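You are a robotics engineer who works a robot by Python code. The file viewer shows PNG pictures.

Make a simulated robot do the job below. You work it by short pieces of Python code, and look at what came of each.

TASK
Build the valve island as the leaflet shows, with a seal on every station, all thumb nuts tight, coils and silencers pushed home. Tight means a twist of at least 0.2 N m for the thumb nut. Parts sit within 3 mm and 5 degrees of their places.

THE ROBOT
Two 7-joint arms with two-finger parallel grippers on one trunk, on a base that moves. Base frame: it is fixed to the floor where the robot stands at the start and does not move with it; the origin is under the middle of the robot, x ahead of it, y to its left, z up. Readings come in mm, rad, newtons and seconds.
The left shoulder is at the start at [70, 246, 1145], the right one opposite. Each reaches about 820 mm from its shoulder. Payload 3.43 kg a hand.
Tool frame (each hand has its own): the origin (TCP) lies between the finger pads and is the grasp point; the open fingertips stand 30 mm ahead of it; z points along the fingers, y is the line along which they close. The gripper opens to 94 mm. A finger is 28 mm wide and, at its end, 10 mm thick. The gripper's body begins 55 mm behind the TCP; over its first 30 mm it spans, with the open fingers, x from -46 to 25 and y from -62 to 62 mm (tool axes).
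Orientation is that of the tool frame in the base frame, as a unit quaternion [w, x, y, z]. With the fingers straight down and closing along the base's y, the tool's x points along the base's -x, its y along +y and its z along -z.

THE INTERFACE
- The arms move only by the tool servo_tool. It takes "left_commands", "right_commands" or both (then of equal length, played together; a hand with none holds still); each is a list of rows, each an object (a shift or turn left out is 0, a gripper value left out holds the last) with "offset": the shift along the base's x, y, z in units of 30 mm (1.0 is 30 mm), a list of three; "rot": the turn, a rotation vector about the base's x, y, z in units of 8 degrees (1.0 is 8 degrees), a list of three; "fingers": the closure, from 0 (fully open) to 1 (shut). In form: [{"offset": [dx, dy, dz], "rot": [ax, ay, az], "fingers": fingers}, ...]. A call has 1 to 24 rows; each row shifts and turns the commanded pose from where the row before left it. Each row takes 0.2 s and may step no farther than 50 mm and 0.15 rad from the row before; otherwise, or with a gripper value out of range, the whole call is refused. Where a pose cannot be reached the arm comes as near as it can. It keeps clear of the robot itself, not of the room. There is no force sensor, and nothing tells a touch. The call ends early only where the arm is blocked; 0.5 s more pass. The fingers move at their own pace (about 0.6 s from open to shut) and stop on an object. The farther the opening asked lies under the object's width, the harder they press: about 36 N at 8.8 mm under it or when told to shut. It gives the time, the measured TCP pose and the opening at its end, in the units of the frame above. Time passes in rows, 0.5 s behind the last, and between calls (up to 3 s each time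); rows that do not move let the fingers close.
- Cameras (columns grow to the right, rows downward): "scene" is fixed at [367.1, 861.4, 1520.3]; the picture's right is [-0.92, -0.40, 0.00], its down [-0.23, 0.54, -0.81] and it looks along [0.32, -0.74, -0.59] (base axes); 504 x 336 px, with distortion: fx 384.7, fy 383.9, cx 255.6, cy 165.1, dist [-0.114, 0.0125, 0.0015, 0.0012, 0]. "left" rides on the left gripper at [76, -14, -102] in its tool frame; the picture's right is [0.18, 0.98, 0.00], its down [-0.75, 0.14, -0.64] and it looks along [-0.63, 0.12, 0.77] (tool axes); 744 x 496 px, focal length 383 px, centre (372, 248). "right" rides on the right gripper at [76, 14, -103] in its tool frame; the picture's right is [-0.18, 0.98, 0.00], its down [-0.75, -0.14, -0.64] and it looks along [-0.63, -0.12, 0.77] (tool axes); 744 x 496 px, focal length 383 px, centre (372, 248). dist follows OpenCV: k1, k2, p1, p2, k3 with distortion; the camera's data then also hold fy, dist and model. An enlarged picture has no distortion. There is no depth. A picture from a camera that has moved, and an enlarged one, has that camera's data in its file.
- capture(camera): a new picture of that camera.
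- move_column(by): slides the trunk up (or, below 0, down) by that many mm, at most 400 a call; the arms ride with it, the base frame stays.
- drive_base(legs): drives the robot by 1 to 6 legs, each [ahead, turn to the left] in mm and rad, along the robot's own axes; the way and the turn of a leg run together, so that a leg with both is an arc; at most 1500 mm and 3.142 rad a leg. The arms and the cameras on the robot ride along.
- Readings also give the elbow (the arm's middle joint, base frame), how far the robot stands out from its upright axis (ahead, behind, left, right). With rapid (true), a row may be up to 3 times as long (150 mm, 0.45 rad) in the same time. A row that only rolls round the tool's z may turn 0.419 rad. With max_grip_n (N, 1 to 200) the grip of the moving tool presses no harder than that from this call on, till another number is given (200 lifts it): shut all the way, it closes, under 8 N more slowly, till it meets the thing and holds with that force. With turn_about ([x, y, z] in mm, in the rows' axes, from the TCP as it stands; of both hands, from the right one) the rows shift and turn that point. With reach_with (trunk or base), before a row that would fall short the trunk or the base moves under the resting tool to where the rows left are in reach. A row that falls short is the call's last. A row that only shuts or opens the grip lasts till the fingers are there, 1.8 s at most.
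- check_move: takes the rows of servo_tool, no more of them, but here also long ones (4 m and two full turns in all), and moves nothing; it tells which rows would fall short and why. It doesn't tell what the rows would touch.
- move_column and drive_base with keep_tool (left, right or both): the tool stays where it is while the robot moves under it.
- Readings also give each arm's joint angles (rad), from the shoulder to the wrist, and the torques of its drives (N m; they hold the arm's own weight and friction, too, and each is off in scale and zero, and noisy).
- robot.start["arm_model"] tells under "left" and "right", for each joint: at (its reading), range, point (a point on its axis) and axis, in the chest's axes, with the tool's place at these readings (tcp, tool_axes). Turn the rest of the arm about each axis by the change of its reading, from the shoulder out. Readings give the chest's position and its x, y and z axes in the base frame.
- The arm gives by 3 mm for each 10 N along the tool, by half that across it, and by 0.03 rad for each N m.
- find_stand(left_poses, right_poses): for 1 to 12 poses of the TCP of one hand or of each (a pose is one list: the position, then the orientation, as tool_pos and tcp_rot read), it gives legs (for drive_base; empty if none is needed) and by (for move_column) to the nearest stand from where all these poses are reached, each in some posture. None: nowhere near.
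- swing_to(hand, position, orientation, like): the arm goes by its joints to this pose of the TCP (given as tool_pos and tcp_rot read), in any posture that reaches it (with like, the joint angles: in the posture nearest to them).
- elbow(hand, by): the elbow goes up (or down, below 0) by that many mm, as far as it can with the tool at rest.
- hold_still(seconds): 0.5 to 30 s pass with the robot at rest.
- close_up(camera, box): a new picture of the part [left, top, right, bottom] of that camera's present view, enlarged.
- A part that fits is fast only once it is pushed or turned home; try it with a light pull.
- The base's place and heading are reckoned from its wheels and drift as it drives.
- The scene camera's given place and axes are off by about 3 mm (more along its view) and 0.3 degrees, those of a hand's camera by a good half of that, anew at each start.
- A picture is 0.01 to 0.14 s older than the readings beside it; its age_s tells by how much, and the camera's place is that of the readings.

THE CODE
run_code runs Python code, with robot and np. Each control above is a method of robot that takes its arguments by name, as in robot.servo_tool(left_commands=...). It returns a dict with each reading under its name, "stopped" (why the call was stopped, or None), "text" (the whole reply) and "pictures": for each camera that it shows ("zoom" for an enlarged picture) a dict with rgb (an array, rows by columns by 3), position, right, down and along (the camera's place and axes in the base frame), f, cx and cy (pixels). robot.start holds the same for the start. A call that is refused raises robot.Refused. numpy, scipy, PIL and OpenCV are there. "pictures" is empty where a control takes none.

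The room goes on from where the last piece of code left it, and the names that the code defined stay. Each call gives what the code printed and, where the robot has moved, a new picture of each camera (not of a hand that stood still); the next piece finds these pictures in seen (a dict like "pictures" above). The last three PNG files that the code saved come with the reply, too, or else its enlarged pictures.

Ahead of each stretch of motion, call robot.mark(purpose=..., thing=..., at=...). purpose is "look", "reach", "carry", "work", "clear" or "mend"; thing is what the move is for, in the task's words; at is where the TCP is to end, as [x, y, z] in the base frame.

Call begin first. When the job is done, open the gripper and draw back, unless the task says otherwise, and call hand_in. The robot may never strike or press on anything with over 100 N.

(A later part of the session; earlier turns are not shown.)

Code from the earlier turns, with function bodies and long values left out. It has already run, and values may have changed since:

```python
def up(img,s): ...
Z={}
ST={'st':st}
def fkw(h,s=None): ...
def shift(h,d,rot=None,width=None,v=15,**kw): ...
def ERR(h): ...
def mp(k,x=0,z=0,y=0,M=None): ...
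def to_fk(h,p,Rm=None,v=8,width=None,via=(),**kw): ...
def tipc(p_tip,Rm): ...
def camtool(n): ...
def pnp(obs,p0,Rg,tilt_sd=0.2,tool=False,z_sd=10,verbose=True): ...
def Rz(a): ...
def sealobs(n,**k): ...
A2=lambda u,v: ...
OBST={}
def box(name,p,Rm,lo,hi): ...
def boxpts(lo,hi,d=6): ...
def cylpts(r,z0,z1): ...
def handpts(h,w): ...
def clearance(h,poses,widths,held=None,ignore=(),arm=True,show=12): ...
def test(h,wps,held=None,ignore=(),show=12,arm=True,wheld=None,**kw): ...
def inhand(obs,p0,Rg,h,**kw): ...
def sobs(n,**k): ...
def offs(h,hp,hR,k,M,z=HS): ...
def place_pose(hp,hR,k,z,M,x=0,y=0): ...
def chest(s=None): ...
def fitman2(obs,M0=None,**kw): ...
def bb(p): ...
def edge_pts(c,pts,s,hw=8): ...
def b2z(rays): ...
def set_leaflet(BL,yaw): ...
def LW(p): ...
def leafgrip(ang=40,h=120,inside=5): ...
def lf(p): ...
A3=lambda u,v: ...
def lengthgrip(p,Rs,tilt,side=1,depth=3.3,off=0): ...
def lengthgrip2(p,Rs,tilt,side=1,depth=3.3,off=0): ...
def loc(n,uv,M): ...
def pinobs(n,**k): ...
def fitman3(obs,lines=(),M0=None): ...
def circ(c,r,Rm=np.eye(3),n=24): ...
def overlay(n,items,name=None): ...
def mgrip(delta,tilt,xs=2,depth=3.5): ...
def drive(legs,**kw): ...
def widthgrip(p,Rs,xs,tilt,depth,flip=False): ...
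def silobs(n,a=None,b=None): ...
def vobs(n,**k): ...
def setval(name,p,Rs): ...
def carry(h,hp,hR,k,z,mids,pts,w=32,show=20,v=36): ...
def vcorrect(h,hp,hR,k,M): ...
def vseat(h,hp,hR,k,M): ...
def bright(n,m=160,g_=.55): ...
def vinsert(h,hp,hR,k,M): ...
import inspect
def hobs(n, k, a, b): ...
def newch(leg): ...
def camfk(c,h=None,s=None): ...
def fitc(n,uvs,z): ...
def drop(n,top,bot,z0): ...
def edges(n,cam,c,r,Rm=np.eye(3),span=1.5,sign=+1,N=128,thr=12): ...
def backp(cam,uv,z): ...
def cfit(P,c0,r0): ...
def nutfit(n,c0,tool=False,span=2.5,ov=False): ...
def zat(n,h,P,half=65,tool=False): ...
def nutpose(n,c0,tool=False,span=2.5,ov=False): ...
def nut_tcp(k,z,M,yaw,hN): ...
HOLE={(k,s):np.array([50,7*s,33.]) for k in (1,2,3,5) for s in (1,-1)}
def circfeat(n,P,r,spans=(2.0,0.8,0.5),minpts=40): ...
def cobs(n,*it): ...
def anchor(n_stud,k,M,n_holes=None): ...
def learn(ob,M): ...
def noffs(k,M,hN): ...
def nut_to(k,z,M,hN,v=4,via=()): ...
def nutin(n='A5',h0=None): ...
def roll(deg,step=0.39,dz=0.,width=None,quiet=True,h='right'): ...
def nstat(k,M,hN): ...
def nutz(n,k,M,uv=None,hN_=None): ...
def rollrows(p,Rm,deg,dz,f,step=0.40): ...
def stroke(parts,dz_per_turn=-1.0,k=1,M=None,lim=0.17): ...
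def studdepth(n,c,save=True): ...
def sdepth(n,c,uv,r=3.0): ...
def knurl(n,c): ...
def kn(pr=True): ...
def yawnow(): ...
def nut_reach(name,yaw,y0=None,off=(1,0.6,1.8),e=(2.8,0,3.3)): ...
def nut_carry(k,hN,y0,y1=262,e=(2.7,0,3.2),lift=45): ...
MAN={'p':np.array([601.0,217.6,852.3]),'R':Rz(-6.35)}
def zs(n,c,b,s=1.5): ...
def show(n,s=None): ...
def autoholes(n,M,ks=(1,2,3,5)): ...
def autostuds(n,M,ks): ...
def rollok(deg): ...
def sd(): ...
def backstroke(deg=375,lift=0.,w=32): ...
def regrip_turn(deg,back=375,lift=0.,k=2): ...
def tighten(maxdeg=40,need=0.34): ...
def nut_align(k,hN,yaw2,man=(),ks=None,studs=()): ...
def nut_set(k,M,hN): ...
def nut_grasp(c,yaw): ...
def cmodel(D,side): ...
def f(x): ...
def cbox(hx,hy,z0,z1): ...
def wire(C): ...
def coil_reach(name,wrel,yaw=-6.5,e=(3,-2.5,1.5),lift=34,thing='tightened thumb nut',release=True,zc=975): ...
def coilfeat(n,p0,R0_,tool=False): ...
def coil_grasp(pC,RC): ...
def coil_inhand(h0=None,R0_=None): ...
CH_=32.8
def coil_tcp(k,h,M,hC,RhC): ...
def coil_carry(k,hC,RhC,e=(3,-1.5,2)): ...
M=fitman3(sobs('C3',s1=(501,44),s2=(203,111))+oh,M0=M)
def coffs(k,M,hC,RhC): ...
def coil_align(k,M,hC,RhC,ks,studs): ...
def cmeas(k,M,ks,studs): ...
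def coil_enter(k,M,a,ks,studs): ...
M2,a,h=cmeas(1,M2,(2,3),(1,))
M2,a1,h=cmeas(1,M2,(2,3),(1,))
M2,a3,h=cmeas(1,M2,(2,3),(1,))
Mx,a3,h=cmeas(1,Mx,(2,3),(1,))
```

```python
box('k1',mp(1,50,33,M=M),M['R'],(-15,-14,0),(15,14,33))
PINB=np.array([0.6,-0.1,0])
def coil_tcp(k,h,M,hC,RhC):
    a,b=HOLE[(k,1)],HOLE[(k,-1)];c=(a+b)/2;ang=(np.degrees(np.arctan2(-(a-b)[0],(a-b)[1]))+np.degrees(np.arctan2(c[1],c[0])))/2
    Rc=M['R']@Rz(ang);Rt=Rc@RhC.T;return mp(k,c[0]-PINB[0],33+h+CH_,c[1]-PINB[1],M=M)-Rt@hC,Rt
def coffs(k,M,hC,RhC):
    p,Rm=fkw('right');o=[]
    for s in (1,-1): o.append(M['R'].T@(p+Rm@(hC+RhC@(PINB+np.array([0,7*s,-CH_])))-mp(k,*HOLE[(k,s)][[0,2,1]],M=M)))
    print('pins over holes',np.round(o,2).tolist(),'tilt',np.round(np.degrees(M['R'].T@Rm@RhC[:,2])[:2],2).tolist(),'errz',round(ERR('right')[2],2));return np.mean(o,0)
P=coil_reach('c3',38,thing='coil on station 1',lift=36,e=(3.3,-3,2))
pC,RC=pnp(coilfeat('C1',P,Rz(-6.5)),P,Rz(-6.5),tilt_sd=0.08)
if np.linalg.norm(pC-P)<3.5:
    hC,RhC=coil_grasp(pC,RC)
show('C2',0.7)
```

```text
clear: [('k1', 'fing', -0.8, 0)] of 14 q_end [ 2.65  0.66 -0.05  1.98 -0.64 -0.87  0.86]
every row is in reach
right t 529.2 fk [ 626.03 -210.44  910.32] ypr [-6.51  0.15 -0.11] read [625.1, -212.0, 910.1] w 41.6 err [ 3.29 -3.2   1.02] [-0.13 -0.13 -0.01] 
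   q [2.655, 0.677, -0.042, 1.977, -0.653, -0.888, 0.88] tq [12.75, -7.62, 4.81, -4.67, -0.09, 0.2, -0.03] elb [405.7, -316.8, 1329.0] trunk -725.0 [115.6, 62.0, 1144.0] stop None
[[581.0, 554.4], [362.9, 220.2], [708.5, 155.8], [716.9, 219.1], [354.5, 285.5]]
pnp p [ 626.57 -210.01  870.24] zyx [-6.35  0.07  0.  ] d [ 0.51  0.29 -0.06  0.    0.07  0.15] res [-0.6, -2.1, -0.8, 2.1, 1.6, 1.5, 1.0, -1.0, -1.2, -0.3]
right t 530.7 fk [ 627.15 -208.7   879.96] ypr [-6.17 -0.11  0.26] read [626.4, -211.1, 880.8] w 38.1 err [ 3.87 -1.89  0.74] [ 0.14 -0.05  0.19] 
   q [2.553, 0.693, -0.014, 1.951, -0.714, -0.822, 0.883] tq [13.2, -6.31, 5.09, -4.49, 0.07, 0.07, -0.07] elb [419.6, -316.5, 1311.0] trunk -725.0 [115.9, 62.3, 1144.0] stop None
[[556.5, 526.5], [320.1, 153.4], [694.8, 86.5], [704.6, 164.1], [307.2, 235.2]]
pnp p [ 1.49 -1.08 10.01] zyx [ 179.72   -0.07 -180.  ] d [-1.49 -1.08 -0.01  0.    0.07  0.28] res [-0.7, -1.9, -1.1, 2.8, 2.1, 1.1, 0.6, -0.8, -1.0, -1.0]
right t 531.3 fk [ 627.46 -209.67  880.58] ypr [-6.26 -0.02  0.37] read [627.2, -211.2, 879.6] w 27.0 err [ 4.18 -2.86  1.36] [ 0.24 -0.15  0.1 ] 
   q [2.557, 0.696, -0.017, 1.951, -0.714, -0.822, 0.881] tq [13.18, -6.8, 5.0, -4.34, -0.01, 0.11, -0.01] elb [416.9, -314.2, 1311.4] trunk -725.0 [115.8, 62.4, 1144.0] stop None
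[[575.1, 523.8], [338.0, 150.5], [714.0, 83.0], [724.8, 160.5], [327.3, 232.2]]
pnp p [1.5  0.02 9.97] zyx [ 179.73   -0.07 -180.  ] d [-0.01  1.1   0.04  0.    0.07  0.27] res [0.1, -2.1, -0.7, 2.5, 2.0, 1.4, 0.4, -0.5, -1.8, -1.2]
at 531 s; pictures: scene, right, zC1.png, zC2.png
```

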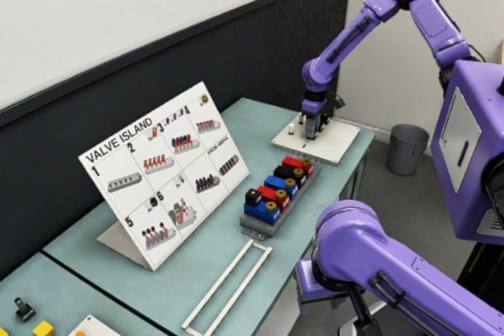

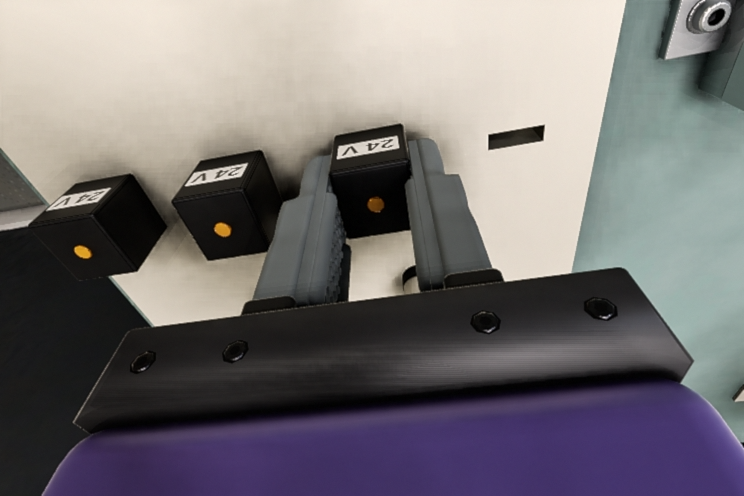

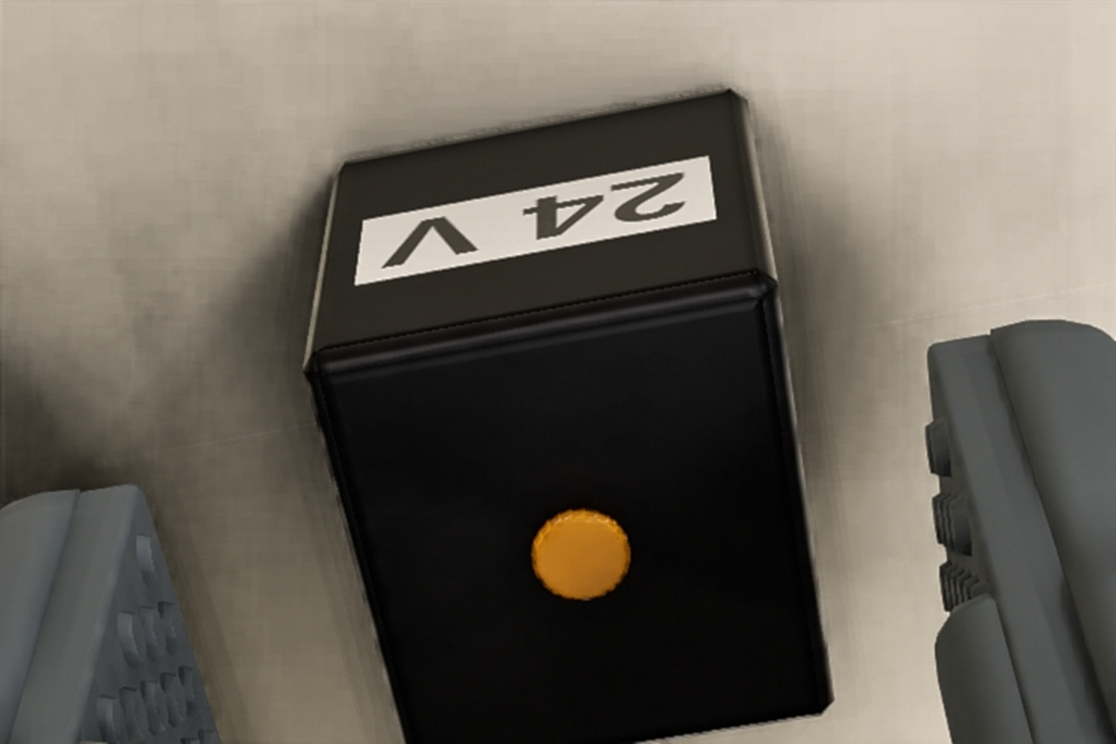

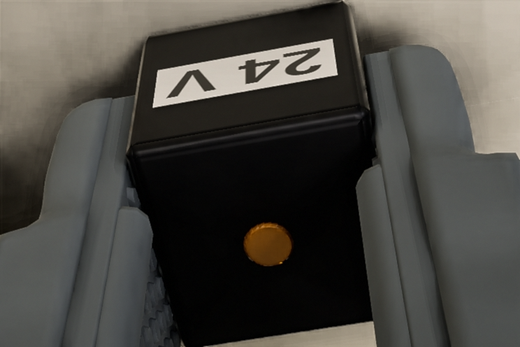

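```python
del OBST['c3']
def coil_fit(k,ks,studs):
    zs('C4','right',[0,0,330,220])
    M=fitman3(autoholes('C3',MAN,ks),M0=MAN);ob=autoholes('C3',M,ks)+(autoholes('C4',M,(5,)) if 5 not in ks else [])
    M=fitman3(ob,M0=M);st=autostuds('C3',M,studs);M=fitman3(ob+st,M0=M);return M
if coil_carry(2,hC,RhC,e=(2.3,-3.2,2)):
    M=coil_fit(2,(2,3),(1,2));hC,RhC=coil_inhand(hC);a=coffs(2,M,hC,RhC)
```

```text
clear: [('table', 'held', 11.2, 0)] of 14 q_end [ 2.28 -0.1   0.58  1.36 -0.11 -1.21  1.4 ]
every row is in reach
right t 534.8 fk [646.03 159.36 971.57] ypr [-7.98  0.28 -0.16] read [646.3, 159.4, 972.4] w 27.0 err [ 2.44 -2.85  0.5 ] [-0.19 -0.19  0.43] 
   q [2.288, -0.101, 0.581, 1.372, -0.112, -1.197, 1.391] tq [18.18, 2.72, 3.66, -7.49, -0.05, 0.2, -0.05] elb [453.9, -71.5, 1314.9] trunk -725.0 [115.8, 61.8, 1144.3] stop None
(2, 1) [568.4, 293.4] 2.69; (2, -1) [501.5, 305.2] 2.69; (3, 1) [334.2, 343.4] 2.69; (3, -1) [271.9, 356.4] 2.67; 
fit [-0.21  0.73 -0.69 -0.03  0.    0.07] res [0.1, 0.2, -0.0, -0.1, -0.2, 0.0, 0.1, -0.2] sd [0.27 0.15 0.56 0.19 0.2  0.12]
(2, 1) [568.4, 293.4] 2.7; (2, -1) [501.5, 305.2] 2.69; (3, 1) [334.2, 343.4] 2.7; (3, -1) [271.9, 356.4] 2.68; 
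(5, 1) [401.5, 594.9] 2.68; (5, -1) [327.0, 609.8] 2.67; 
fit [-0.03 -0.03 -0.04 -0.02  0.    0.02] res [0.1, 0.0, -0.0, -0.1, -0.2, 0.2, 0.2, 0.0, -0.1, -0.0, 0.1, -0.1] sd [0.24 0.13 0.55 0.13 0.2  0.06]
stud 2 [481.3, 29.5] 3.07; 
fit [ 0.14 -0.01 -0.28 -0.08 -0.01 -0.04] res [0.3, 0.1, 0.4, -0.1, 0.3, 0.1, 0.7, -0.1, -0.2, -0.1, -0.2, -0.2, -2.3, 0.2] sd [0.22 0.11 0.51 0.12 0.18 0.05]
[[575.9, 524.3], [338.6, 150.7], [714.0, 83.7], [725.2, 162.1], [327.2, 231.8]]
pnp p [ 1.45  0.01 10.  ] zyx [179.83  -0.07 179.99] d [ 0.05 -0.01 -0.04 -0.01  0.07  0.17] res [-0.7, -2.1, -0.9, 2.6, 2.4, 1.6, 0.5, -1.2, -1.3, -0.6]
pins over holes [[0.39, -0.69, 44.33], [0.53, -0.71, 44.34]] tilt [-0.18, 0.05] errz 0.5
at 535 s; pictures: scene, right, zC3.png
```

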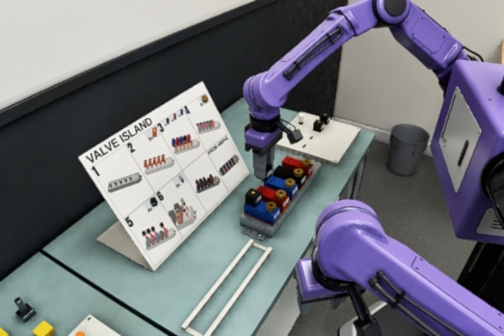

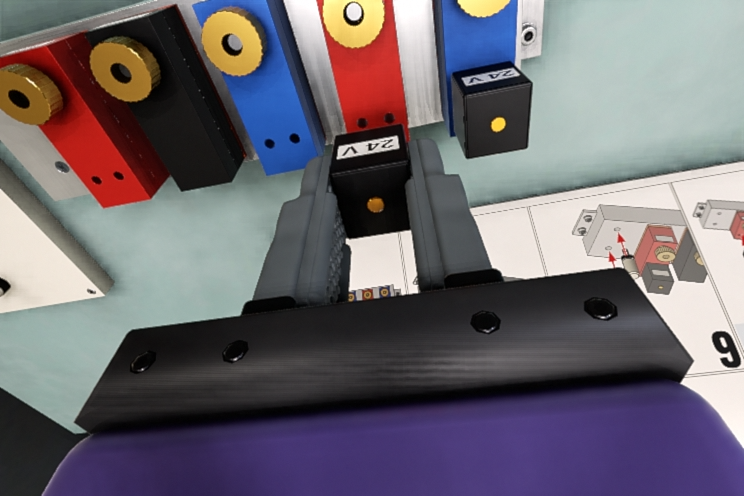

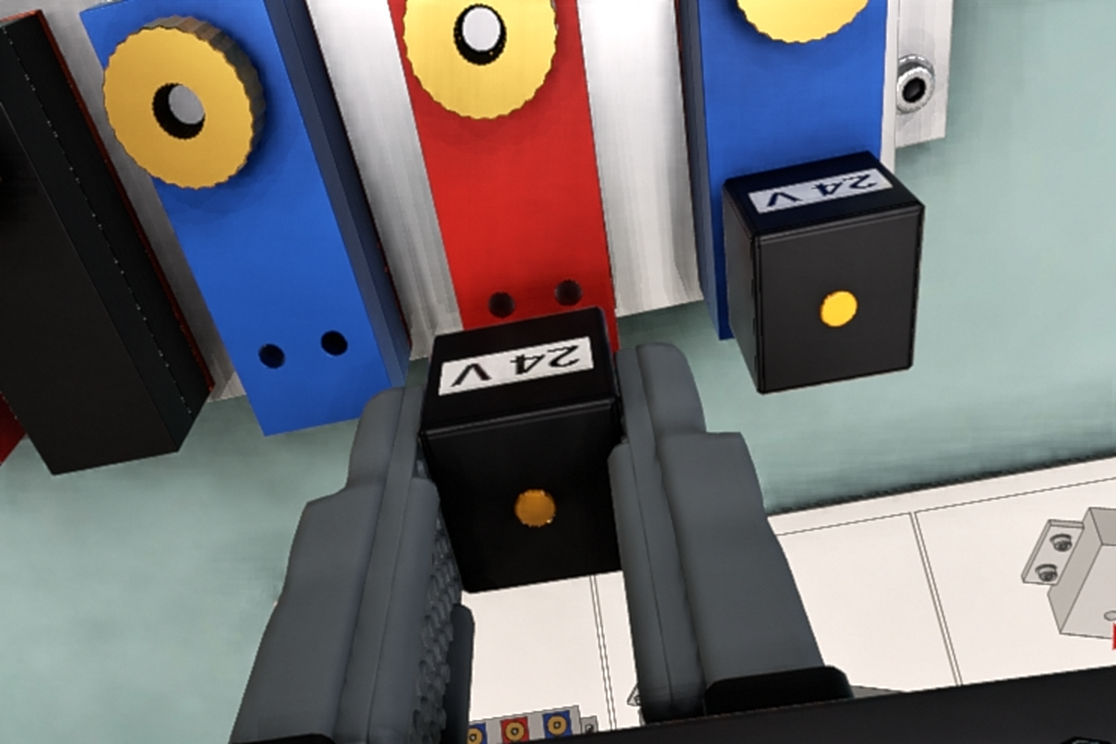

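```python
def cmeas(k,M,ks,studs):
    zs('C5','right',[20,0,530,340]);M0={'p':M['p'],'R':MAN['R']}
    M2=fitman3(autoholes('C5',M0,ks),M0=M0);M2=fitman3(autoholes('C5',M2,ks)+autostuds('C5',M2,studs),M0={'p':M2['p'],'R':MAN['R']});h,Rh=coil_inhand(hC);return M2,coffs(k,M2,h,Rh),h
def coil_enter(k,M,ks,studs,ff=(-0.7,0,0)):
    tg,Rt=coil_tcp(k,12.5,M,hC,RhC);to_fk('right',tg+np.array(ff),Rt,v=11);M,a,h=cmeas(k,M,ks,studs)
    for i in range(2):
        if np.hypot(*a[:2])<0.6: break
        d=-a[:2]*(1+0.4/np.hypot(*a[:2]));shift('right',M['R']@np.array([d[0],d[1],max(11.6-a[2],-1)]),v=3,smooth=False,quiet=True);M,a,h=cmeas(k,M,ks,studs)
    if np.hypot(*a[:2])>0.8: return M,a,False
    shift('right',(0,0,4.0-a[2]),v=3,smooth=False);M,a,h=cmeas(k,M,ks,studs);return M,a,a[2]<7.4
M2,a,ok=coil_enter(2,M,(3,5),(1,2));print(ok);show('C5',1)
```

```text
right t 536.1 fk [644.23 159.69 941.56] ypr [-8.51  0.02  0.19] read [643.1, 159.2, 939.6] w 27.0 err [ 1.59 -3.12  2.33] [ 0.14 -0.15  0.18] 
   q [2.234, -0.11, 0.567, 1.381, -0.157, -1.122, 1.389] tq [18.66, 3.54, 3.8, -6.74, -0.07, 0.07, 0.0] elb [461.2, -66.2, 1302.7] trunk -725.0 [117.0, 62.7, 1145.0] stop None
(3, 1) [577.8, 377.9] 2.74; (3, -1) [516.5, 390.7] 2.67; (5, 1) [150.3, 468.6] 2.66; (5, -1) [97.3, 479.2] 2.65; 
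fit [-0.19 -0.38  1.76 -0.05 -0.    0.06] res [-0.1, 0.1, 0.1, 0.0, 0.0, 0.0, -0.0, -0.1] sd [0.41 0.31 0.87 0.18 0.2  0.09]
(3, 1) [577.8, 378.0] 2.71; (3, -1) [516.5, 390.7] 2.64; (5, 1) [150.2, 468.5] 2.64; (5, -1) [97.3, 479.2] 2.63; 
stud 2 [719.1, 76.0] 3.06; 
fit [ 0.02  0.25  0.25 -0.04  0.01  0.02] res [1.5, 0.2, 1.4, 0.2, -0.1, -0.1, -0.4, -0.3, -1.5, -0.0] sd [0.24 0.19 0.56 0.12 0.19 0.05]
[[576.2, 524.4], [338.3, 151.1], [713.9, 83.6], [725.2, 161.9], [327.4, 231.8]]
pnp p [1.45 0.02 9.98] zyx [179.79  -0.07 179.99] d [-0.01  0.01  0.02 -0.01  0.07  0.21] res [-0.8, -2.1, -0.6, 2.4, 2.4, 1.5, 0.5, -1.2, -1.5, -0.4]
pins over holes [[-1.42, 0.06, 12.46], [-1.38, 0.04, 12.4]] tilt [0.04, -0.23] errz 2.33
(3, 1) [571.6, 372.2] 2.7; (3, -1) [509.4, 385.3] 2.67; (5, 1) [138.6, 464.6] 2.64; (5, -1) [85.0, 475.3] 2.64; 
fit [-0.19 -0.44  0.   -0.03  0.    0.07] res [-0.1, 0.2, 0.1, -0.1, -0.1, -0.2, 0.1, 0.1] sd [0.39 0.3  0.84 0.17 0.2  0.09]
(3, 1) [571.6, 372.2] 2.7; (3, -1) [509.4, 385.3] 2.67; (5, 1) [138.6, 464.6] 2.64; (5, -1) [85.0, 475.3] 2.63; 
stud 2 [713.5, 62.4] 3.07; 
fit [ 0.17  0.13 -0.06 -0.08  0.03 -0.  ] res [1.4, 0.5, 1.4, 0.1, -0.2, -0.3, -0.3, -0.2, -1.6, -0.1] sd [0.24 0.19 0.56 0.12 0.19 0.04]
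[[576.2, 524.4], [338.5, 151.2], [713.9, 83.6], [725.2, 162.1], [327.3, 231.7]]
pnp p [1.44 0.02 9.99] zyx [179.79  -0.07 179.99] d [ 0.    0.01  0.01 -0.01  0.07  0.21] res [-0.7, -2.1, -0.8, 2.3, 2.5, 1.6, 0.5, -1.3, -1.3, -0.3]
pins over holes [[0.87, 0.3, 10.91], [0.91, 0.28, 10.85]] tilt [0.1, -0.24] errz 1.58
(3, 1) [574.2, 373.5] 2.71; (3, -1) [512.2, 386.4] 2.69; (5, 1) [142.7, 465.3] 2.65; (5, -1) [89.4, 476.0] 2.63; 
fit [ 0.54  0.26  0.72  0.01 -0.    0.02] res [-0.2, 0.0, 0.2, -0.0, 0.2, 0.0, -0.2, 0.0] sd [0.39 0.3  0.83 0.17 0.2  0.09]
(3, 1) [574.2, 373.5] 2.7; (3, -1) [512.2, 386.4] 2.68; (5, 1) [142.7, 465.2] 2.64; (5, -1) [89.4, 476.0] 2.62; 
stud 2 [716.0, 66.3] 3.07; 
fit [ 0.04  0.21  0.18  0.01 -0.   -0.02] res [1.2, 0.2, 1.4, 0.1, 0.0, -0.1, -0.7, -0.2, -1.4, 0.0] sd [0.23 0.18 0.54 0.12 0.19 0.04]
[[576.1, 524.3], [338.4, 150.9], [714.1, 83.8], [725.2, 162.1], [327.4, 231.7]]
pnp p [ 1.44  0.01 10.  ] zyx [179.82  -0.07 179.99] d [ 0.    0.01  0.   -0.01  0.07  0.18] res [-0.8, -2.1, -0.7, 2.5, 2.3, 1.5, 0.6, -1.2, -1.4, -0.5]
pins over holes [[0.17, 0.08, 11.56], [0.2, 0.07, 11.49]] tilt [-0.06, -0.26] errz 2.35
right t 538.2 fk [646.48 159.43 935.22] ypr [-8.53 -0.    0.32] read [646.2, 158.9, 934.0] w 27.0 err [ 3.37 -2.85  3.62] [ 0.26 -0.15  0.17] 
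   q [2.218, -0.113, 0.56, 1.372, -0.162, -1.11, 1.381] tq [16.33, 2.39, 3.11, -5.82, 0.11, 0.07, -0.05] elb [461.3, -69.0, 1298.1] trunk -725.0 [116.5, 62.6, 1145.1] stop None
(3, 1) [570.7, 386.5] 2.69; (3, -1) [507.3, 399.6] 2.66; (5, 1) [129.7, 479.1] 2.62; (5, -1) [75.2, 490.0] 2.62; 
fit [ 0.26 -0.07 -0.91  0.04 -0.   -0.01] res [-0.1, -0.0, 0.1, -0.0, 0.1, 0.1, -0.1, -0.0] sd [0.4  0.3  0.83 0.17 0.2  0.09]
(3, 1) [570.7, 386.5] 2.7; (3, -1) [507.3, 399.6] 2.68; (5, 1) [129.7, 479.1] 2.63; (5, -1) [75.2, 490.0] 2.63; 
stud 2 [716.3, 73.9] 3.06; 
fit [ 0.08  0.19  0.09  0.02 -0.   -0.06] res [1.4, 0.2, 1.4, 0.1, -0.1, -0.1, -0.5, -0.2, -1.5, 0.0] sd [0.24 0.18 0.53 0.11 0.19 0.04]
[[576.1, 524.4], [338.4, 150.9], [714.0, 83.7], [725.0, 162.1], [327.4, 231.8]]
pnp p [ 1.44  0.01 10.01] zyx [179.81  -0.07 179.99] d [ 0.01  0.   -0.01 -0.01  0.07  0.19] res [-0.8, -2.1, -0.7, 2.5, 2.3, 1.5, 0.7, -1.2, -1.4, -0.5]
pins over holes [[0.05, -0.13, 6.13], [0.09, -0.15, 6.06]] tilt [0.06, -0.29] errz 3.62
True
at 538 s; pictures: scene, right, zC5.png
```

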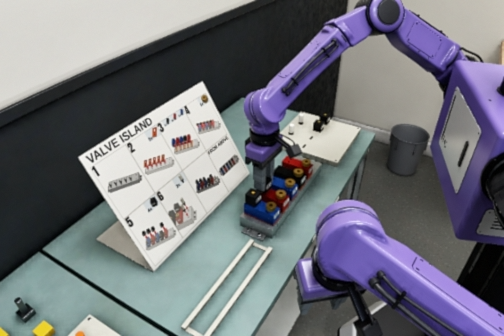

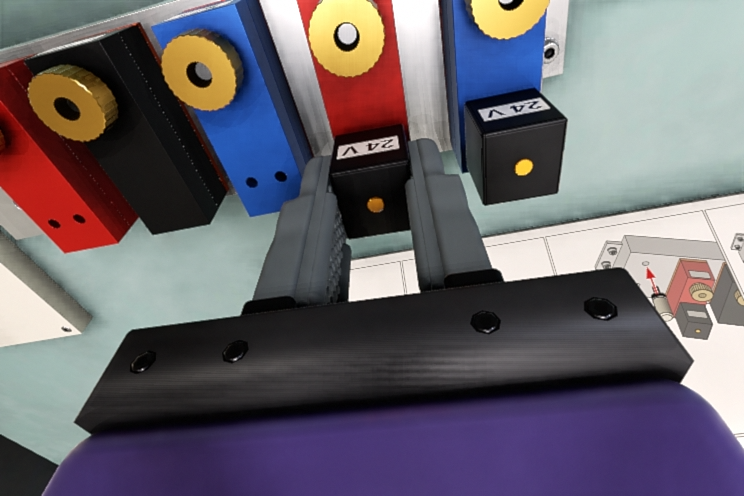

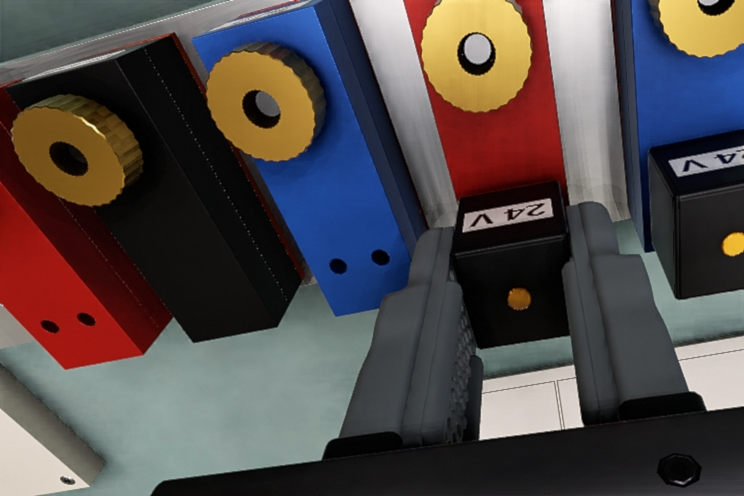

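```python
import io,contextlib
def qmeas(k,M,ks,studs):
    b=io.StringIO()
    with contextlib.redirect_stdout(b): r=cmeas(k,M,ks,studs)
    L=b.getvalue().strip().split('\n');print([l for l in L if l.startswith('fit')][-1][:150]);print(L[-1],'| in hand',np.round(r[2],2).tolist(),'tq',ST['st']['right_joint torques'][:4]);return r
def coil_home(k,M,ks,studs):
    robot.mark(purpose='work',thing=f'push the coil home on station {k}',at=[float(x) for x in np.round(coil_tcp(k,0,M,hC,RhC)[0])])
    shift('right',(0,0,-12.5),v=3.2,smooth=False,quiet=True);M,a,h=qmeas(k,M,ks,studs)
    if a[2]>0.8: return M,False
    shift('right',(0,0,11.8),v=5,smooth=False,quiet=True);M,a,h=qmeas(k,M,ks,studs);return M,a[2]<0.9
M2,ok=coil_home(2,M2,(3,5),(1,2));print(ok);show('C5',0.6)
```

```text
fit [ 0.1   0.19  0.08 -0.03  0.01  0.02] res [1.6, 0.3, 1.4, 0.1, -0.2, -0.1, -0.4, -0.4, -1.5, -0.0] sd [0.24 0.18 0.52 0.11 0.19 0.04]
pins over holes [[0.08, -0.12, -0.24], [0.11, -0.13, -0.33]] tilt [-0.03, -0.38] errz 9.42 | in hand [1.44, 0.01, 9.99] tq [10.83, 0.51, 1.66, -3.32]
fit [ 0.03  0.22  0.19 -0.01  0.    0.01] res [1.6, 0.3, 1.2, 0.0, -0.2, 0.2, -0.4, -0.6, -1.4, 0.0] sd [0.23 0.17 0.52 0.11 0.19 0.04]
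pins over holes [[0.12, -0.14, -0.13], [0.18, -0.15, -0.2]] tilt [0.25, -0.32] errz -2.8 | in hand [1.46, 0.03, 9.97] tq [22.82, 5.14, 3.39, -9.62]
True
at 540 s; pictures: scene, right, zC5.png
```

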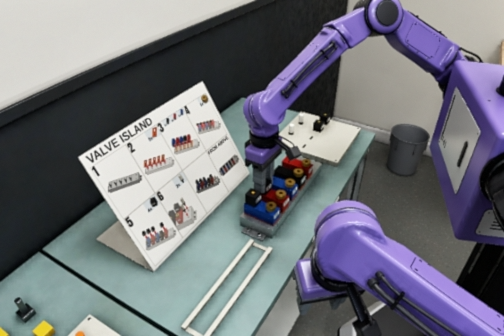

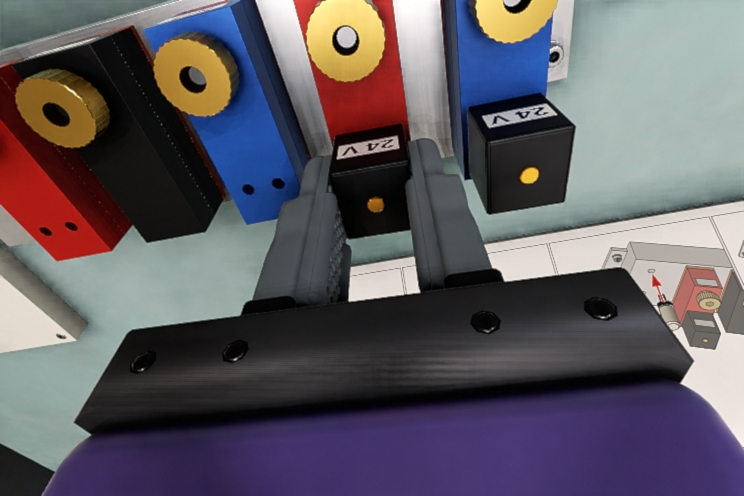

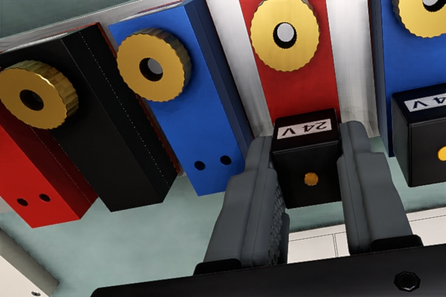

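```python
box('k2',mp(2,50,33,-1.3,M=M2),M2['R'],(-15,-14,0),(15,14,33))
P=coil_reach('c2',38,thing='coil on station 2',lift=36,e=(3.6,-2.8,1.2))
pC,RC=pnp(coilfeat('C1',P,Rz(-6.5)),P,Rz(-6.5),tilt_sd=0.08)
if np.linalg.norm(pC-P)<3.5:
    hC,RhC=coil_grasp(pC,RC)
    if 26<ST['st']['right_grip_width']<28.5:
        del OBST['c2']
        if coil_carry(3,hC,RhC,e=(2.4,-3.0,1.2)):
            M=coil_fit(3,(3,5),(3,));hC,RhC=coil_inhand(hC);a=coffs(3,M,hC,RhC)
```

```text
clear: [('k2', 'fing', 1.3, 0)] of 14 q_end [ 2.76  0.78 -0.2   1.96 -0.68 -0.92  0.76]
every row is in reach
right t 544.3 fk [ 618.3  -266.39  911.55] ypr [-6.5   0.17 -0.06] read [616.9, -266.4, 910.7] w 41.8 err [ 2.33 -0.99  1.45] [-0.08 -0.16 -0.  ] 
   q [2.779, 0.798, -0.187, 1.965, -0.705, -0.946, 0.791] tq [12.35, -9.7, 5.17, -4.25, -0.1, 0.21, 0.0] elb [373.0, -350.6, 1315.1] trunk -725.0 [116.8, 62.1, 1143.9] stop None
[[582.2, 535.0], [367.6, 203.4], [709.1, 139.9], [716.2, 203.5], [357.6, 268.7]]
pnp p [ 619.2  -267.71  870.05] zyx [-6.41  0.07  0.01] d [-0.42  0.45 -0.25  0.01  0.07  0.09] res [-0.6, -2.1, -1.3, 2.3, 1.7, 1.7, 1.1, -1.3, -0.9, -0.5]
right t 545.5 fk [ 620.11 -268.58  880.13] ypr [-6.35  0.21 -0.09] read [619.0, -269.7, 879.7] w 38.2 err [ 3.23 -1.86  1.53] [-0.19 -0.36  0.06] 
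   q [2.67, 0.81, -0.164, 1.937, -0.761, -0.862, 0.78] tq [12.06, -8.57, 5.12, -4.25, -0.09, 0.18, -0.05] elb [392.0, -347.6, 1305.0] trunk -725.0 [117.1, 62.1, 1143.9] stop None
[[601.7, 528.9], [364.7, 153.5], [741.3, 86.6], [752.8, 166.2], [353.8, 236.0]]
pnp p [1.14 1.45 9.61] zyx [ 179.91   -0.09 -179.97] d [-1.14  1.45  0.39  0.03  0.09  0.09] res [0.0, -2.3, -1.7, 2.9, 1.8, 2.3, 1.0, -1.3, -1.2, -1.3]
right t 546.0 fk [ 620.93 -269.48  880.4 ] ypr [-6.47  0.06  0.34] read [619.1, -269.9, 880.1] w 27.1 err [ 4.05 -2.76  1.79] [ 0.25 -0.26 -0.06] 
   q [2.672, 0.819, -0.164, 1.93, -0.752, -0.869, 0.771] tq [11.47, -9.29, 5.29, -4.19, -0.01, 0.18, -0.01] elb [390.6, -350.5, 1304.6] trunk -725.0 [116.7, 62.1, 1143.9] stop None
[[575.1, 536.1], [342.1, 160.8], [717.3, 94.7], [726.1, 174.8], [329.5, 243.4]]
pnp p [ 0.86 -0.06  9.76] zyx [-179.93   -0.08 -179.94] d [ 0.28 -1.51 -0.15  0.06  0.08 -0.07] res [0.8, -2.6, -2.3, 2.7, 1.1, 2.7, 1.6, -1.1, -1.4, -1.4]
clear: [('table', 'held', 11.4, 0), ('c1', 'fing', 13.9, 0)] of 14 q_end [ 2.37  0.02  0.54  1.55 -0.16 -1.12  1.31]
every row is in reach
right t 549.6 fk [640.08 109.51 973.24] ypr [-6.17  0.22  0.1 ] read [639.0, 108.2, 974.3] w 27.1 err [ 2.52 -2.35  1.58] [ 0.14 -0.16  0.19] 
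   q [2.372, 0.019, 0.545, 1.559, -0.176, -1.112, 1.309] tq [18.06, 2.74, 3.55, -6.64, -0.08, 0.2, -0.08] elb [449.2, -109.0, 1337.1] trunk -725.0 [115.2, 63.3, 1145.0] stop None
(3, 1) [567.2, 295.7] 2.72; (3, -1) [500.7, 307.6] 2.69; (5, 1) [95.6, 381.8] 2.66; (5, -1) [36.1, 392.0] 2.65; 
fit [-0.17  1.1  -0.33 -0.04  0.01  0.13] res [-0.0, 0.2, 0.1, -0.0, -0.1, 0.0, 0.0, -0.2] sd [0.34 0.13 0.75 0.18 0.2  0.09]
(3, 1) [567.2, 295.7] 2.72; (3, -1) [500.7, 307.6] 2.69; (5, 1) [95.6, 381.8] 2.66; (5, -1) [36.1, 392.0] 2.65; 
fit [-0.02 -0.   -0.   -0.    0.    0.01] res [-0.0, 0.1, 0.1, -0.1, -0.1, 0.1, 0.0, -0.1] sd [0.32 0.13 0.72 0.18 0.2  0.08]
stud 3 [480.6, 33.1] 3.07; 
fit [ 0.17 -0.03 -0.35 -0.09  0.03 -0.05] res [0.0, 0.3, 0.3, 0.0, 0.1, 0.0, 0.0, -0.1, -0.3, -0.1] sd [0.24 0.12 0.59 0.14 0.18 0.05]
[[576.1, 536.7], [342.2, 161.2], [717.2, 95.8], [726.7, 175.9], [329.8, 243.6]]
pnp p [ 0.81 -0.06  9.77] zyx [-179.87   -0.08 -179.96] d [ 0.05  0.01 -0.01  0.04  0.08 -0.13] res [0.0, -2.5, -1.9, 2.9, 1.6, 2.4, 1.5, -1.4, -1.3, -1.1]
pins over holes [[0.14, -0.56, 45.84], [0.19, -0.56, 45.78]] tilt [-0.16, -0.27] errz 1.58
at 550 s; pictures: scene, right, zC1.png, zC3.png
```

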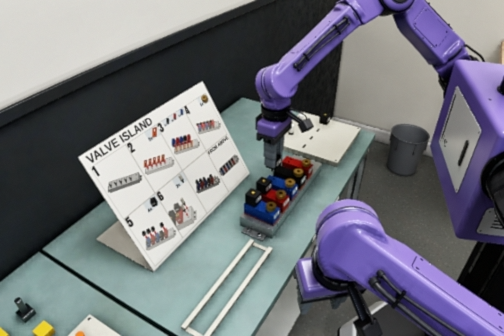

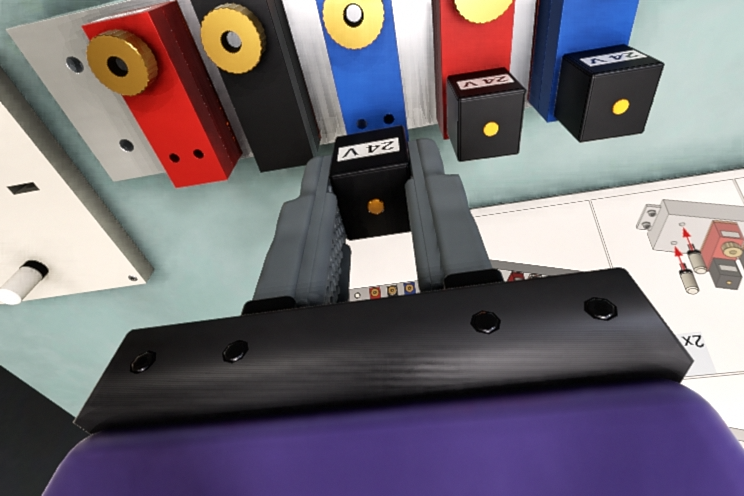

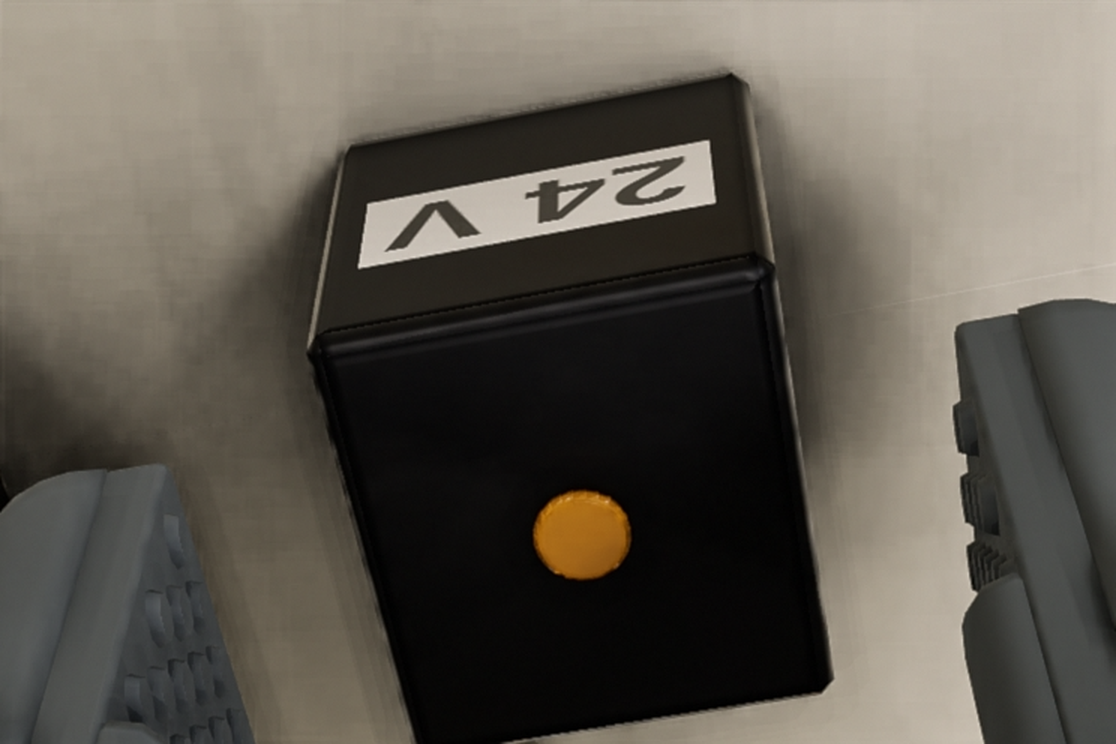

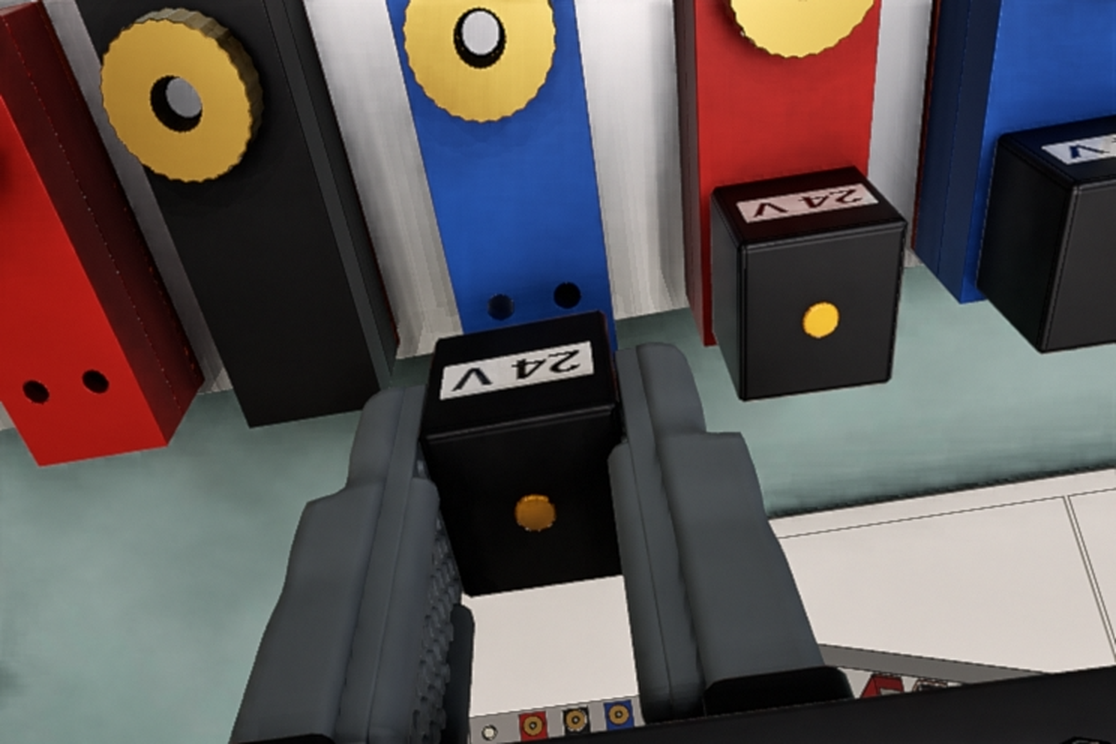

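```python
zs('C6','right',[20,20,260,180]);zs('C7','right',[450,50,660,190])
LM={}
def addlm(name,n,kxzy,r,M,spans=(2.5,1,0.5)):
    k,x,z,y=kxzy;f=circfeat(n,mp(k,x,z,y,M=M),r,spans=spans)
    if f is None: print(name,'none');return
    P=backp(camfk(Z[n]),f[0][None],mp(k,x,z,y,M=M)[2])[0];q=M['R'].T@(P-mp(k,M=M));LM[name]=((k,q[0],z,q[1]),f[1]);print(name,np.round(q,2),round(f[1],2))
for r in (4.3,):
    addlm('sa','C6',(1,2,0,-262),r,M);addlm('sb','C6',(1,50,0,-262),r,M)
addlm('l2','C7',(2,50,33+CH_-0.3,-1.3),3.1,M);addlm('l1','C7',(1,50,33+CH_-0.3,-0.6),3.1,M)
def autolm(n,M,names):
    ob=[]
    for nm in names:
        if nm not in LM: continue
        (k,x,z,y),r=LM[nm];f=circfeat(n,mp(k,x,z,y,M=M),r,spans=(2.4,1,0.5))
        if f: ob.append((n,(k,x,z,y),f[0]))
    return ob
def cmeas(k,M,ks,studs):
    zs('C5','right',[20,0,620,400]);M0={'p':M['p'],'R':MAN['R']};g=lambda M:autoholes('C5',M,ks)+autolm('C5',M,list(LM))
    M2=fitman3(g(M0),M0=M0);M2=fitman3(g(M2)+autostuds('C5',M2,studs),M0={'p':M2['p'],'R':MAN['R']});h,Rh=coil_inhand(hC);return M2,coffs(k,M2,h,Rh),h
def coil_enter(k,M,ks,studs,ff=(0,0,0)):
    tg,Rt=coil_tcp(k,12.5,M,hC,RhC);to_fk('right',tg+np.array(ff),Rt,v=11);M,a,h=qmeas(k,M,ks,studs)
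    for i in range(2):
        if np.hypot(*a[:2])<0.65: break
        d=-a[:2];shift('right',M['R']@np.array([d[0],d[1],max(11.8-a[2],-0.7)]),v=3,smooth=False,quiet=True);M,a,h=qmeas(k,M,ks,studs)
    if np.hypot(*a[:2])>0.8: return M,a,False
    shift('right',(0,0,4.0-a[2]),v=3,smooth=False,quiet=True);M,a,h=qmeas(k,M,ks,studs);return M,a,a[2]<7.4
MAN={'p':MAN['p'],'R':Rz(-6.25)}
M2,a,ok=coil_enter(3,M,(5,),(3,));print(ok);show('C5',1)
```

```text
sa [   1.99 -261.84    0.  ] 4.24
sb [  49.95 -261.71    0.  ] 4.19
l2 [50.09 -1.16 65.5 ] 3.02
l1 [50.22  0.19 65.5 ] 3.04
right t 551.1 fk [640.55 110.16 939.72] ypr [-6.35  0.29  0.14] read [640.1, 110.5, 940.6] w 27.1 err [ 2.98 -2.39  1.37] [ 0.43 -0.42  0.05] 
   q [2.304, 0.005, 0.532, 1.557, -0.237, -1.035, 1.311] tq [17.86, 1.82, 3.66, -6.74, 0.03, 0.05, -0.07] elb [459.5, -102.6, 1319.8] trunk -725.0 [115.3, 63.7, 1145.2] stop None
fit [ 0.08 -0.01 -0.1   0.03  0.03 -0.18] res [0.3, 0.1, -0.0, 0.1, -0.1, 0.0, -0.2, 0.2, 0.0, -0.3] sd [0.21 0.05 0.24 0.05 0.15 0.04]
pins over holes [[0.28, 0.68, 11.76], [0.34, 0.68, 11.72]] tilt [-0.24, -0.16] errz 1.37 | in hand [0.82, -0.05, 9.75] tq [17.86, 1.82, 3.66, -6.74]
fit [ 0.16 -0.   -0.19  0.01  0.05 -0.13] res [0.4, -0.2, 0.1, -0.1, -0.2, 0.5, -0.1, 0.4, -0.1, -0.4] sd [0.22 0.06 0.25 0.06 0.16 0.04]
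pins over holes [[0.1, -0.48, 12.4], [0.16, -0.47, 12.36]] tilt [-0.23, -0.15] errz 1.58 | in hand [0.81, -0.05, 9.75] tq [18.17, 2.38, 3.76, -6.78]
fit [ 0.19  0.01 -0.22 -0.04  0.04 -0.13] res [0.7, -0.2, -0.2, -0.0, -0.1, 0.3, -0.0, 0.3, -0.2, -0.3] sd [0.21 0.05 0.23 0.05 0.15 0.04]
pins over holes [[-0.13, -0.13, 6.13], [-0.1, -0.13, 6.09]] tilt [-0.27, -0.18] errz 4.36 | in hand [0.81, -0.05, 9.74] tq [15.13, 1.04, 2.89, -5.58]
True
at 553 s; pictures: scene, right, zC5.png
```

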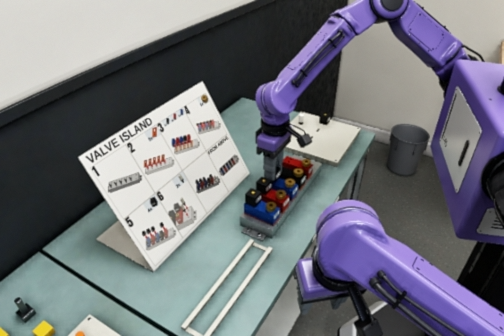

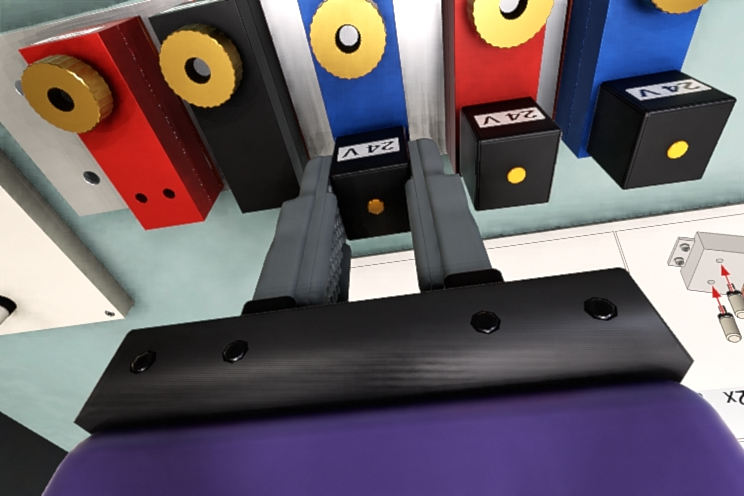

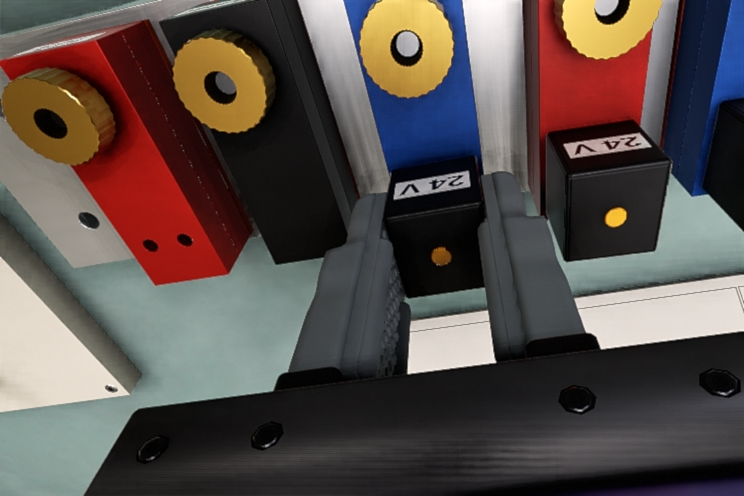

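```python
exec(inspect.getsource(coil_home).replace('11.8','11.0'))
M2,ok=coil_home(3,M2,(5,),(3,));print(ok);show('C5',0.5)
```

```text
fit [ 0.16  0.01 -0.17 -0.04  0.07 -0.12] res [0.6, 0.1, -0.4, -0.2, 0.0, 0.3, -0.1, 0.2, -0.1, -0.3] sd [0.21 0.05 0.22 0.05 0.16 0.04]
pins over holes [[-0.09, -0.03, -0.04], [-0.07, -0.02, -0.01]] tilt [-0.18, 0.13] errz 8.7 | in hand [0.8, -0.05, 9.77] tq [8.78, -0.53, 1.46, -2.5]
fit [-0.01 -0.01 -0.01  0.   -0.   -0.  ] res [0.0, 0.0] sd [1.68 0.67 2.43 0.2  0.2  0.2 ]
pins over holes [[-1.93, -0.93, 2.73], [-1.95, -0.92, 2.8]] tilt [0.15, 0.29] errz -0.57 | in hand [0.81, -0.05, 9.76] tq [20.25, 3.09, 4.3, -7.35]
False
at 555 s; pictures: scene, right, zC5.png
```

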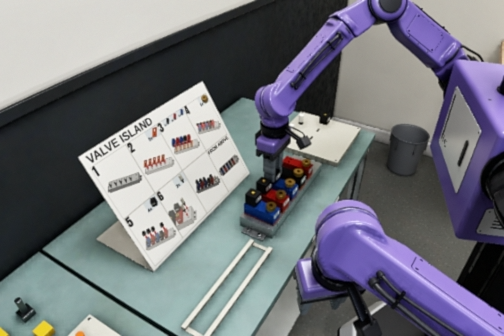

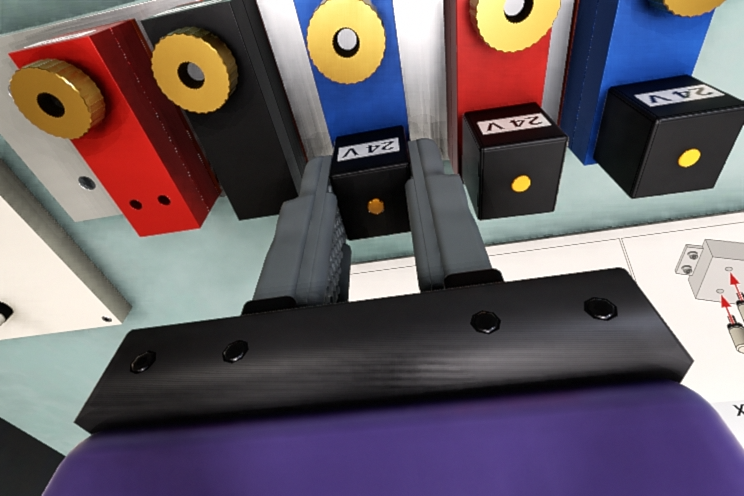

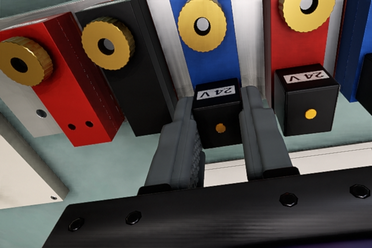

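```python
Mx={'p':M2['p']+M2['R']@np.array([-1.8,-0.9,2.7]),'R':M2['R']};Mx,a,h=qmeas(3,Mx,(5,),(3,));show('C5',0.3)
```

```text
fit [ 0.17  0.   -0.18 -0.09  0.06 -0.15] res [0.3, -0.3, -0.1, 0.0, -0.0, 0.4, -0.1, 0.3, -0.1, -0.3] sd [0.21 0.05 0.22 0.05 0.15 0.04]
pins over holes [[-0.04, 0.0, -0.04], [-0.02, 0.0, 0.01]] tilt [0.1, 0.18] errz -0.57 | in hand [0.81, -0.05, 9.76] tq [20.25, 3.09, 4.3, -7.35]
at 555 s; pictures: zC5.png
```

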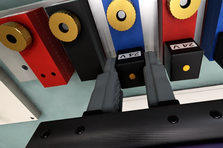

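```python
box('k3',mp(3,50,33,0,M=Mx),Mx['R'],(-15,-14,0),(15,14,33))
P=coil_reach('c1',38,thing='coil on station 3',lift=36,e=(3,-1.5,1.4))
pC,RC=pnp(coilfeat('C1',P,Rz(-6.5)),P,Rz(-6.5),tilt_sd=0.08);zs('T6','right',[200,150,560,390])
if np.linalg.norm(pC-P)<3.5:
    hC,RhC=coil_grasp(pC,RC)
    if 26<ST['st']['right_grip_width']<28.5:
        del OBST['c1']
        coil_carry(5,hC,RhC,e=(2.6,-2.6,1.4))
```

```text
clear: [('k3', 'fing', -1.5, 0)] of 15 q_end [ 2.88  0.87 -0.35  1.9  -0.7  -0.98  0.63]
every row is in reach
right t 558.7 fk [ 611.72 -327.32  912.36] ypr [-6.33  0.06  0.06] read [611.5, -328.2, 911.6] w 41.8 err [ 1.61 -2.65  2.46] [ 0.05 -0.06  0.17] 
   q [2.808, 0.712, -0.393, 1.904, -0.503, -0.852, 0.452] tq [10.9, -10.74, 3.89, -5.35, 0.06, 0.19, -0.07] elb [369.2, -338.5, 1337.3] trunk -725.0 [115.8, 63.6, 1144.9] stop None
[[591.4, 536.6], [373.5, 203.7], [718.4, 139.8], [727.8, 202.5], [366.6, 268.6]]
pnp p [ 612.44 -325.25  871.3 ] zyx [-6.32  0.07  0.01] d [-0.77  0.84  1.    0.01  0.07  0.18] res [-0.3, -2.2, -1.0, 2.3, 1.4, 1.8, 1.2, -1.0, -1.4, -0.7]
right t 560.3 fk [ 613.28 -326.32  881.78] ypr [-6.38  0.16 -0.01] read [612.7, -326.3, 880.2] w 38.1 err [ 2.46 -3.72  2.94] [ 0.03 -0.22  0.16] 
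   q [2.705, 0.733, -0.363, 1.883, -0.545, -0.768, 0.447] tq [12.34, -9.39, 3.72, -5.03, -0.02, 0.09, -0.05] elb [388.3, -335.3, 1320.4] trunk -725.0 [115.6, 63.5, 1144.9] stop None
[[587.1, 531.8], [351.5, 159.6], [725.0, 93.1], [735.8, 172.4], [340.7, 241.0]]
pnp p [ 0.53  0.5  10.48] zyx [ 179.88   -0.08 -179.99] d [-0.53  0.5  -0.48  0.01  0.08  0.12] res [-0.4, -2.3, -1.2, 2.7, 2.0, 2.1, 1.0, -1.5, -1.4, -0.8]
right t 560.9 fk [ 613.27 -325.54  881.65] ypr [-6.29  0.1   0.11] read [612.7, -326.4, 880.1] w 27.4 err [ 2.44 -2.94  2.81] [ 0.15 -0.17  0.24] 
   q [2.705, 0.735, -0.361, 1.883, -0.545, -0.77, 0.447] tq [11.83, -9.48, 3.99, -5.04, -0.03, 0.13, -0.03] elb [388.3, -335.3, 1320.4] trunk -725.0 [115.5, 63.5, 1144.9] stop None
[[577.2, 534.1], [342.9, 161.5], [716.3, 95.0], [726.5, 174.5], [331.7, 243.5]]
pnp p [ 0.54 -0.03 10.39] zyx [ 179.9    -0.08 -179.98] d [-0.01 -0.53  0.08  0.02  0.08  0.1 ] res [0.2, -2.3, -1.3, 2.7, 1.9, 2.4, 0.9, -1.3, -1.7, -1.2]
clear: [('table', 'held', 11.8, 0)] of 13 q_end [ 2.59  0.09  0.29  1.84 -0.07 -0.94  1.02]
every row is in reach
right t 564.3 fk [629.51   5.28 973.25] ypr [-6.82  0.1   0.05] read [628.4, 5.9, 973.6] w 27.4 err [ 3.74 -2.16  1.16] [ 0.07 -0.03  0.22] 
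   q [2.578, 0.101, 0.3, 1.836, -0.087, -0.944, 1.021] tq [15.75, 0.81, 2.29, -6.57, -0.03, 0.16, -0.07] elb [414.0, -150.9, 1373.9] trunk -725.0 [115.6, 62.2, 1144.1] stop None
at 564 s; pictures: scene, right, zC1.png, zC3.png
```

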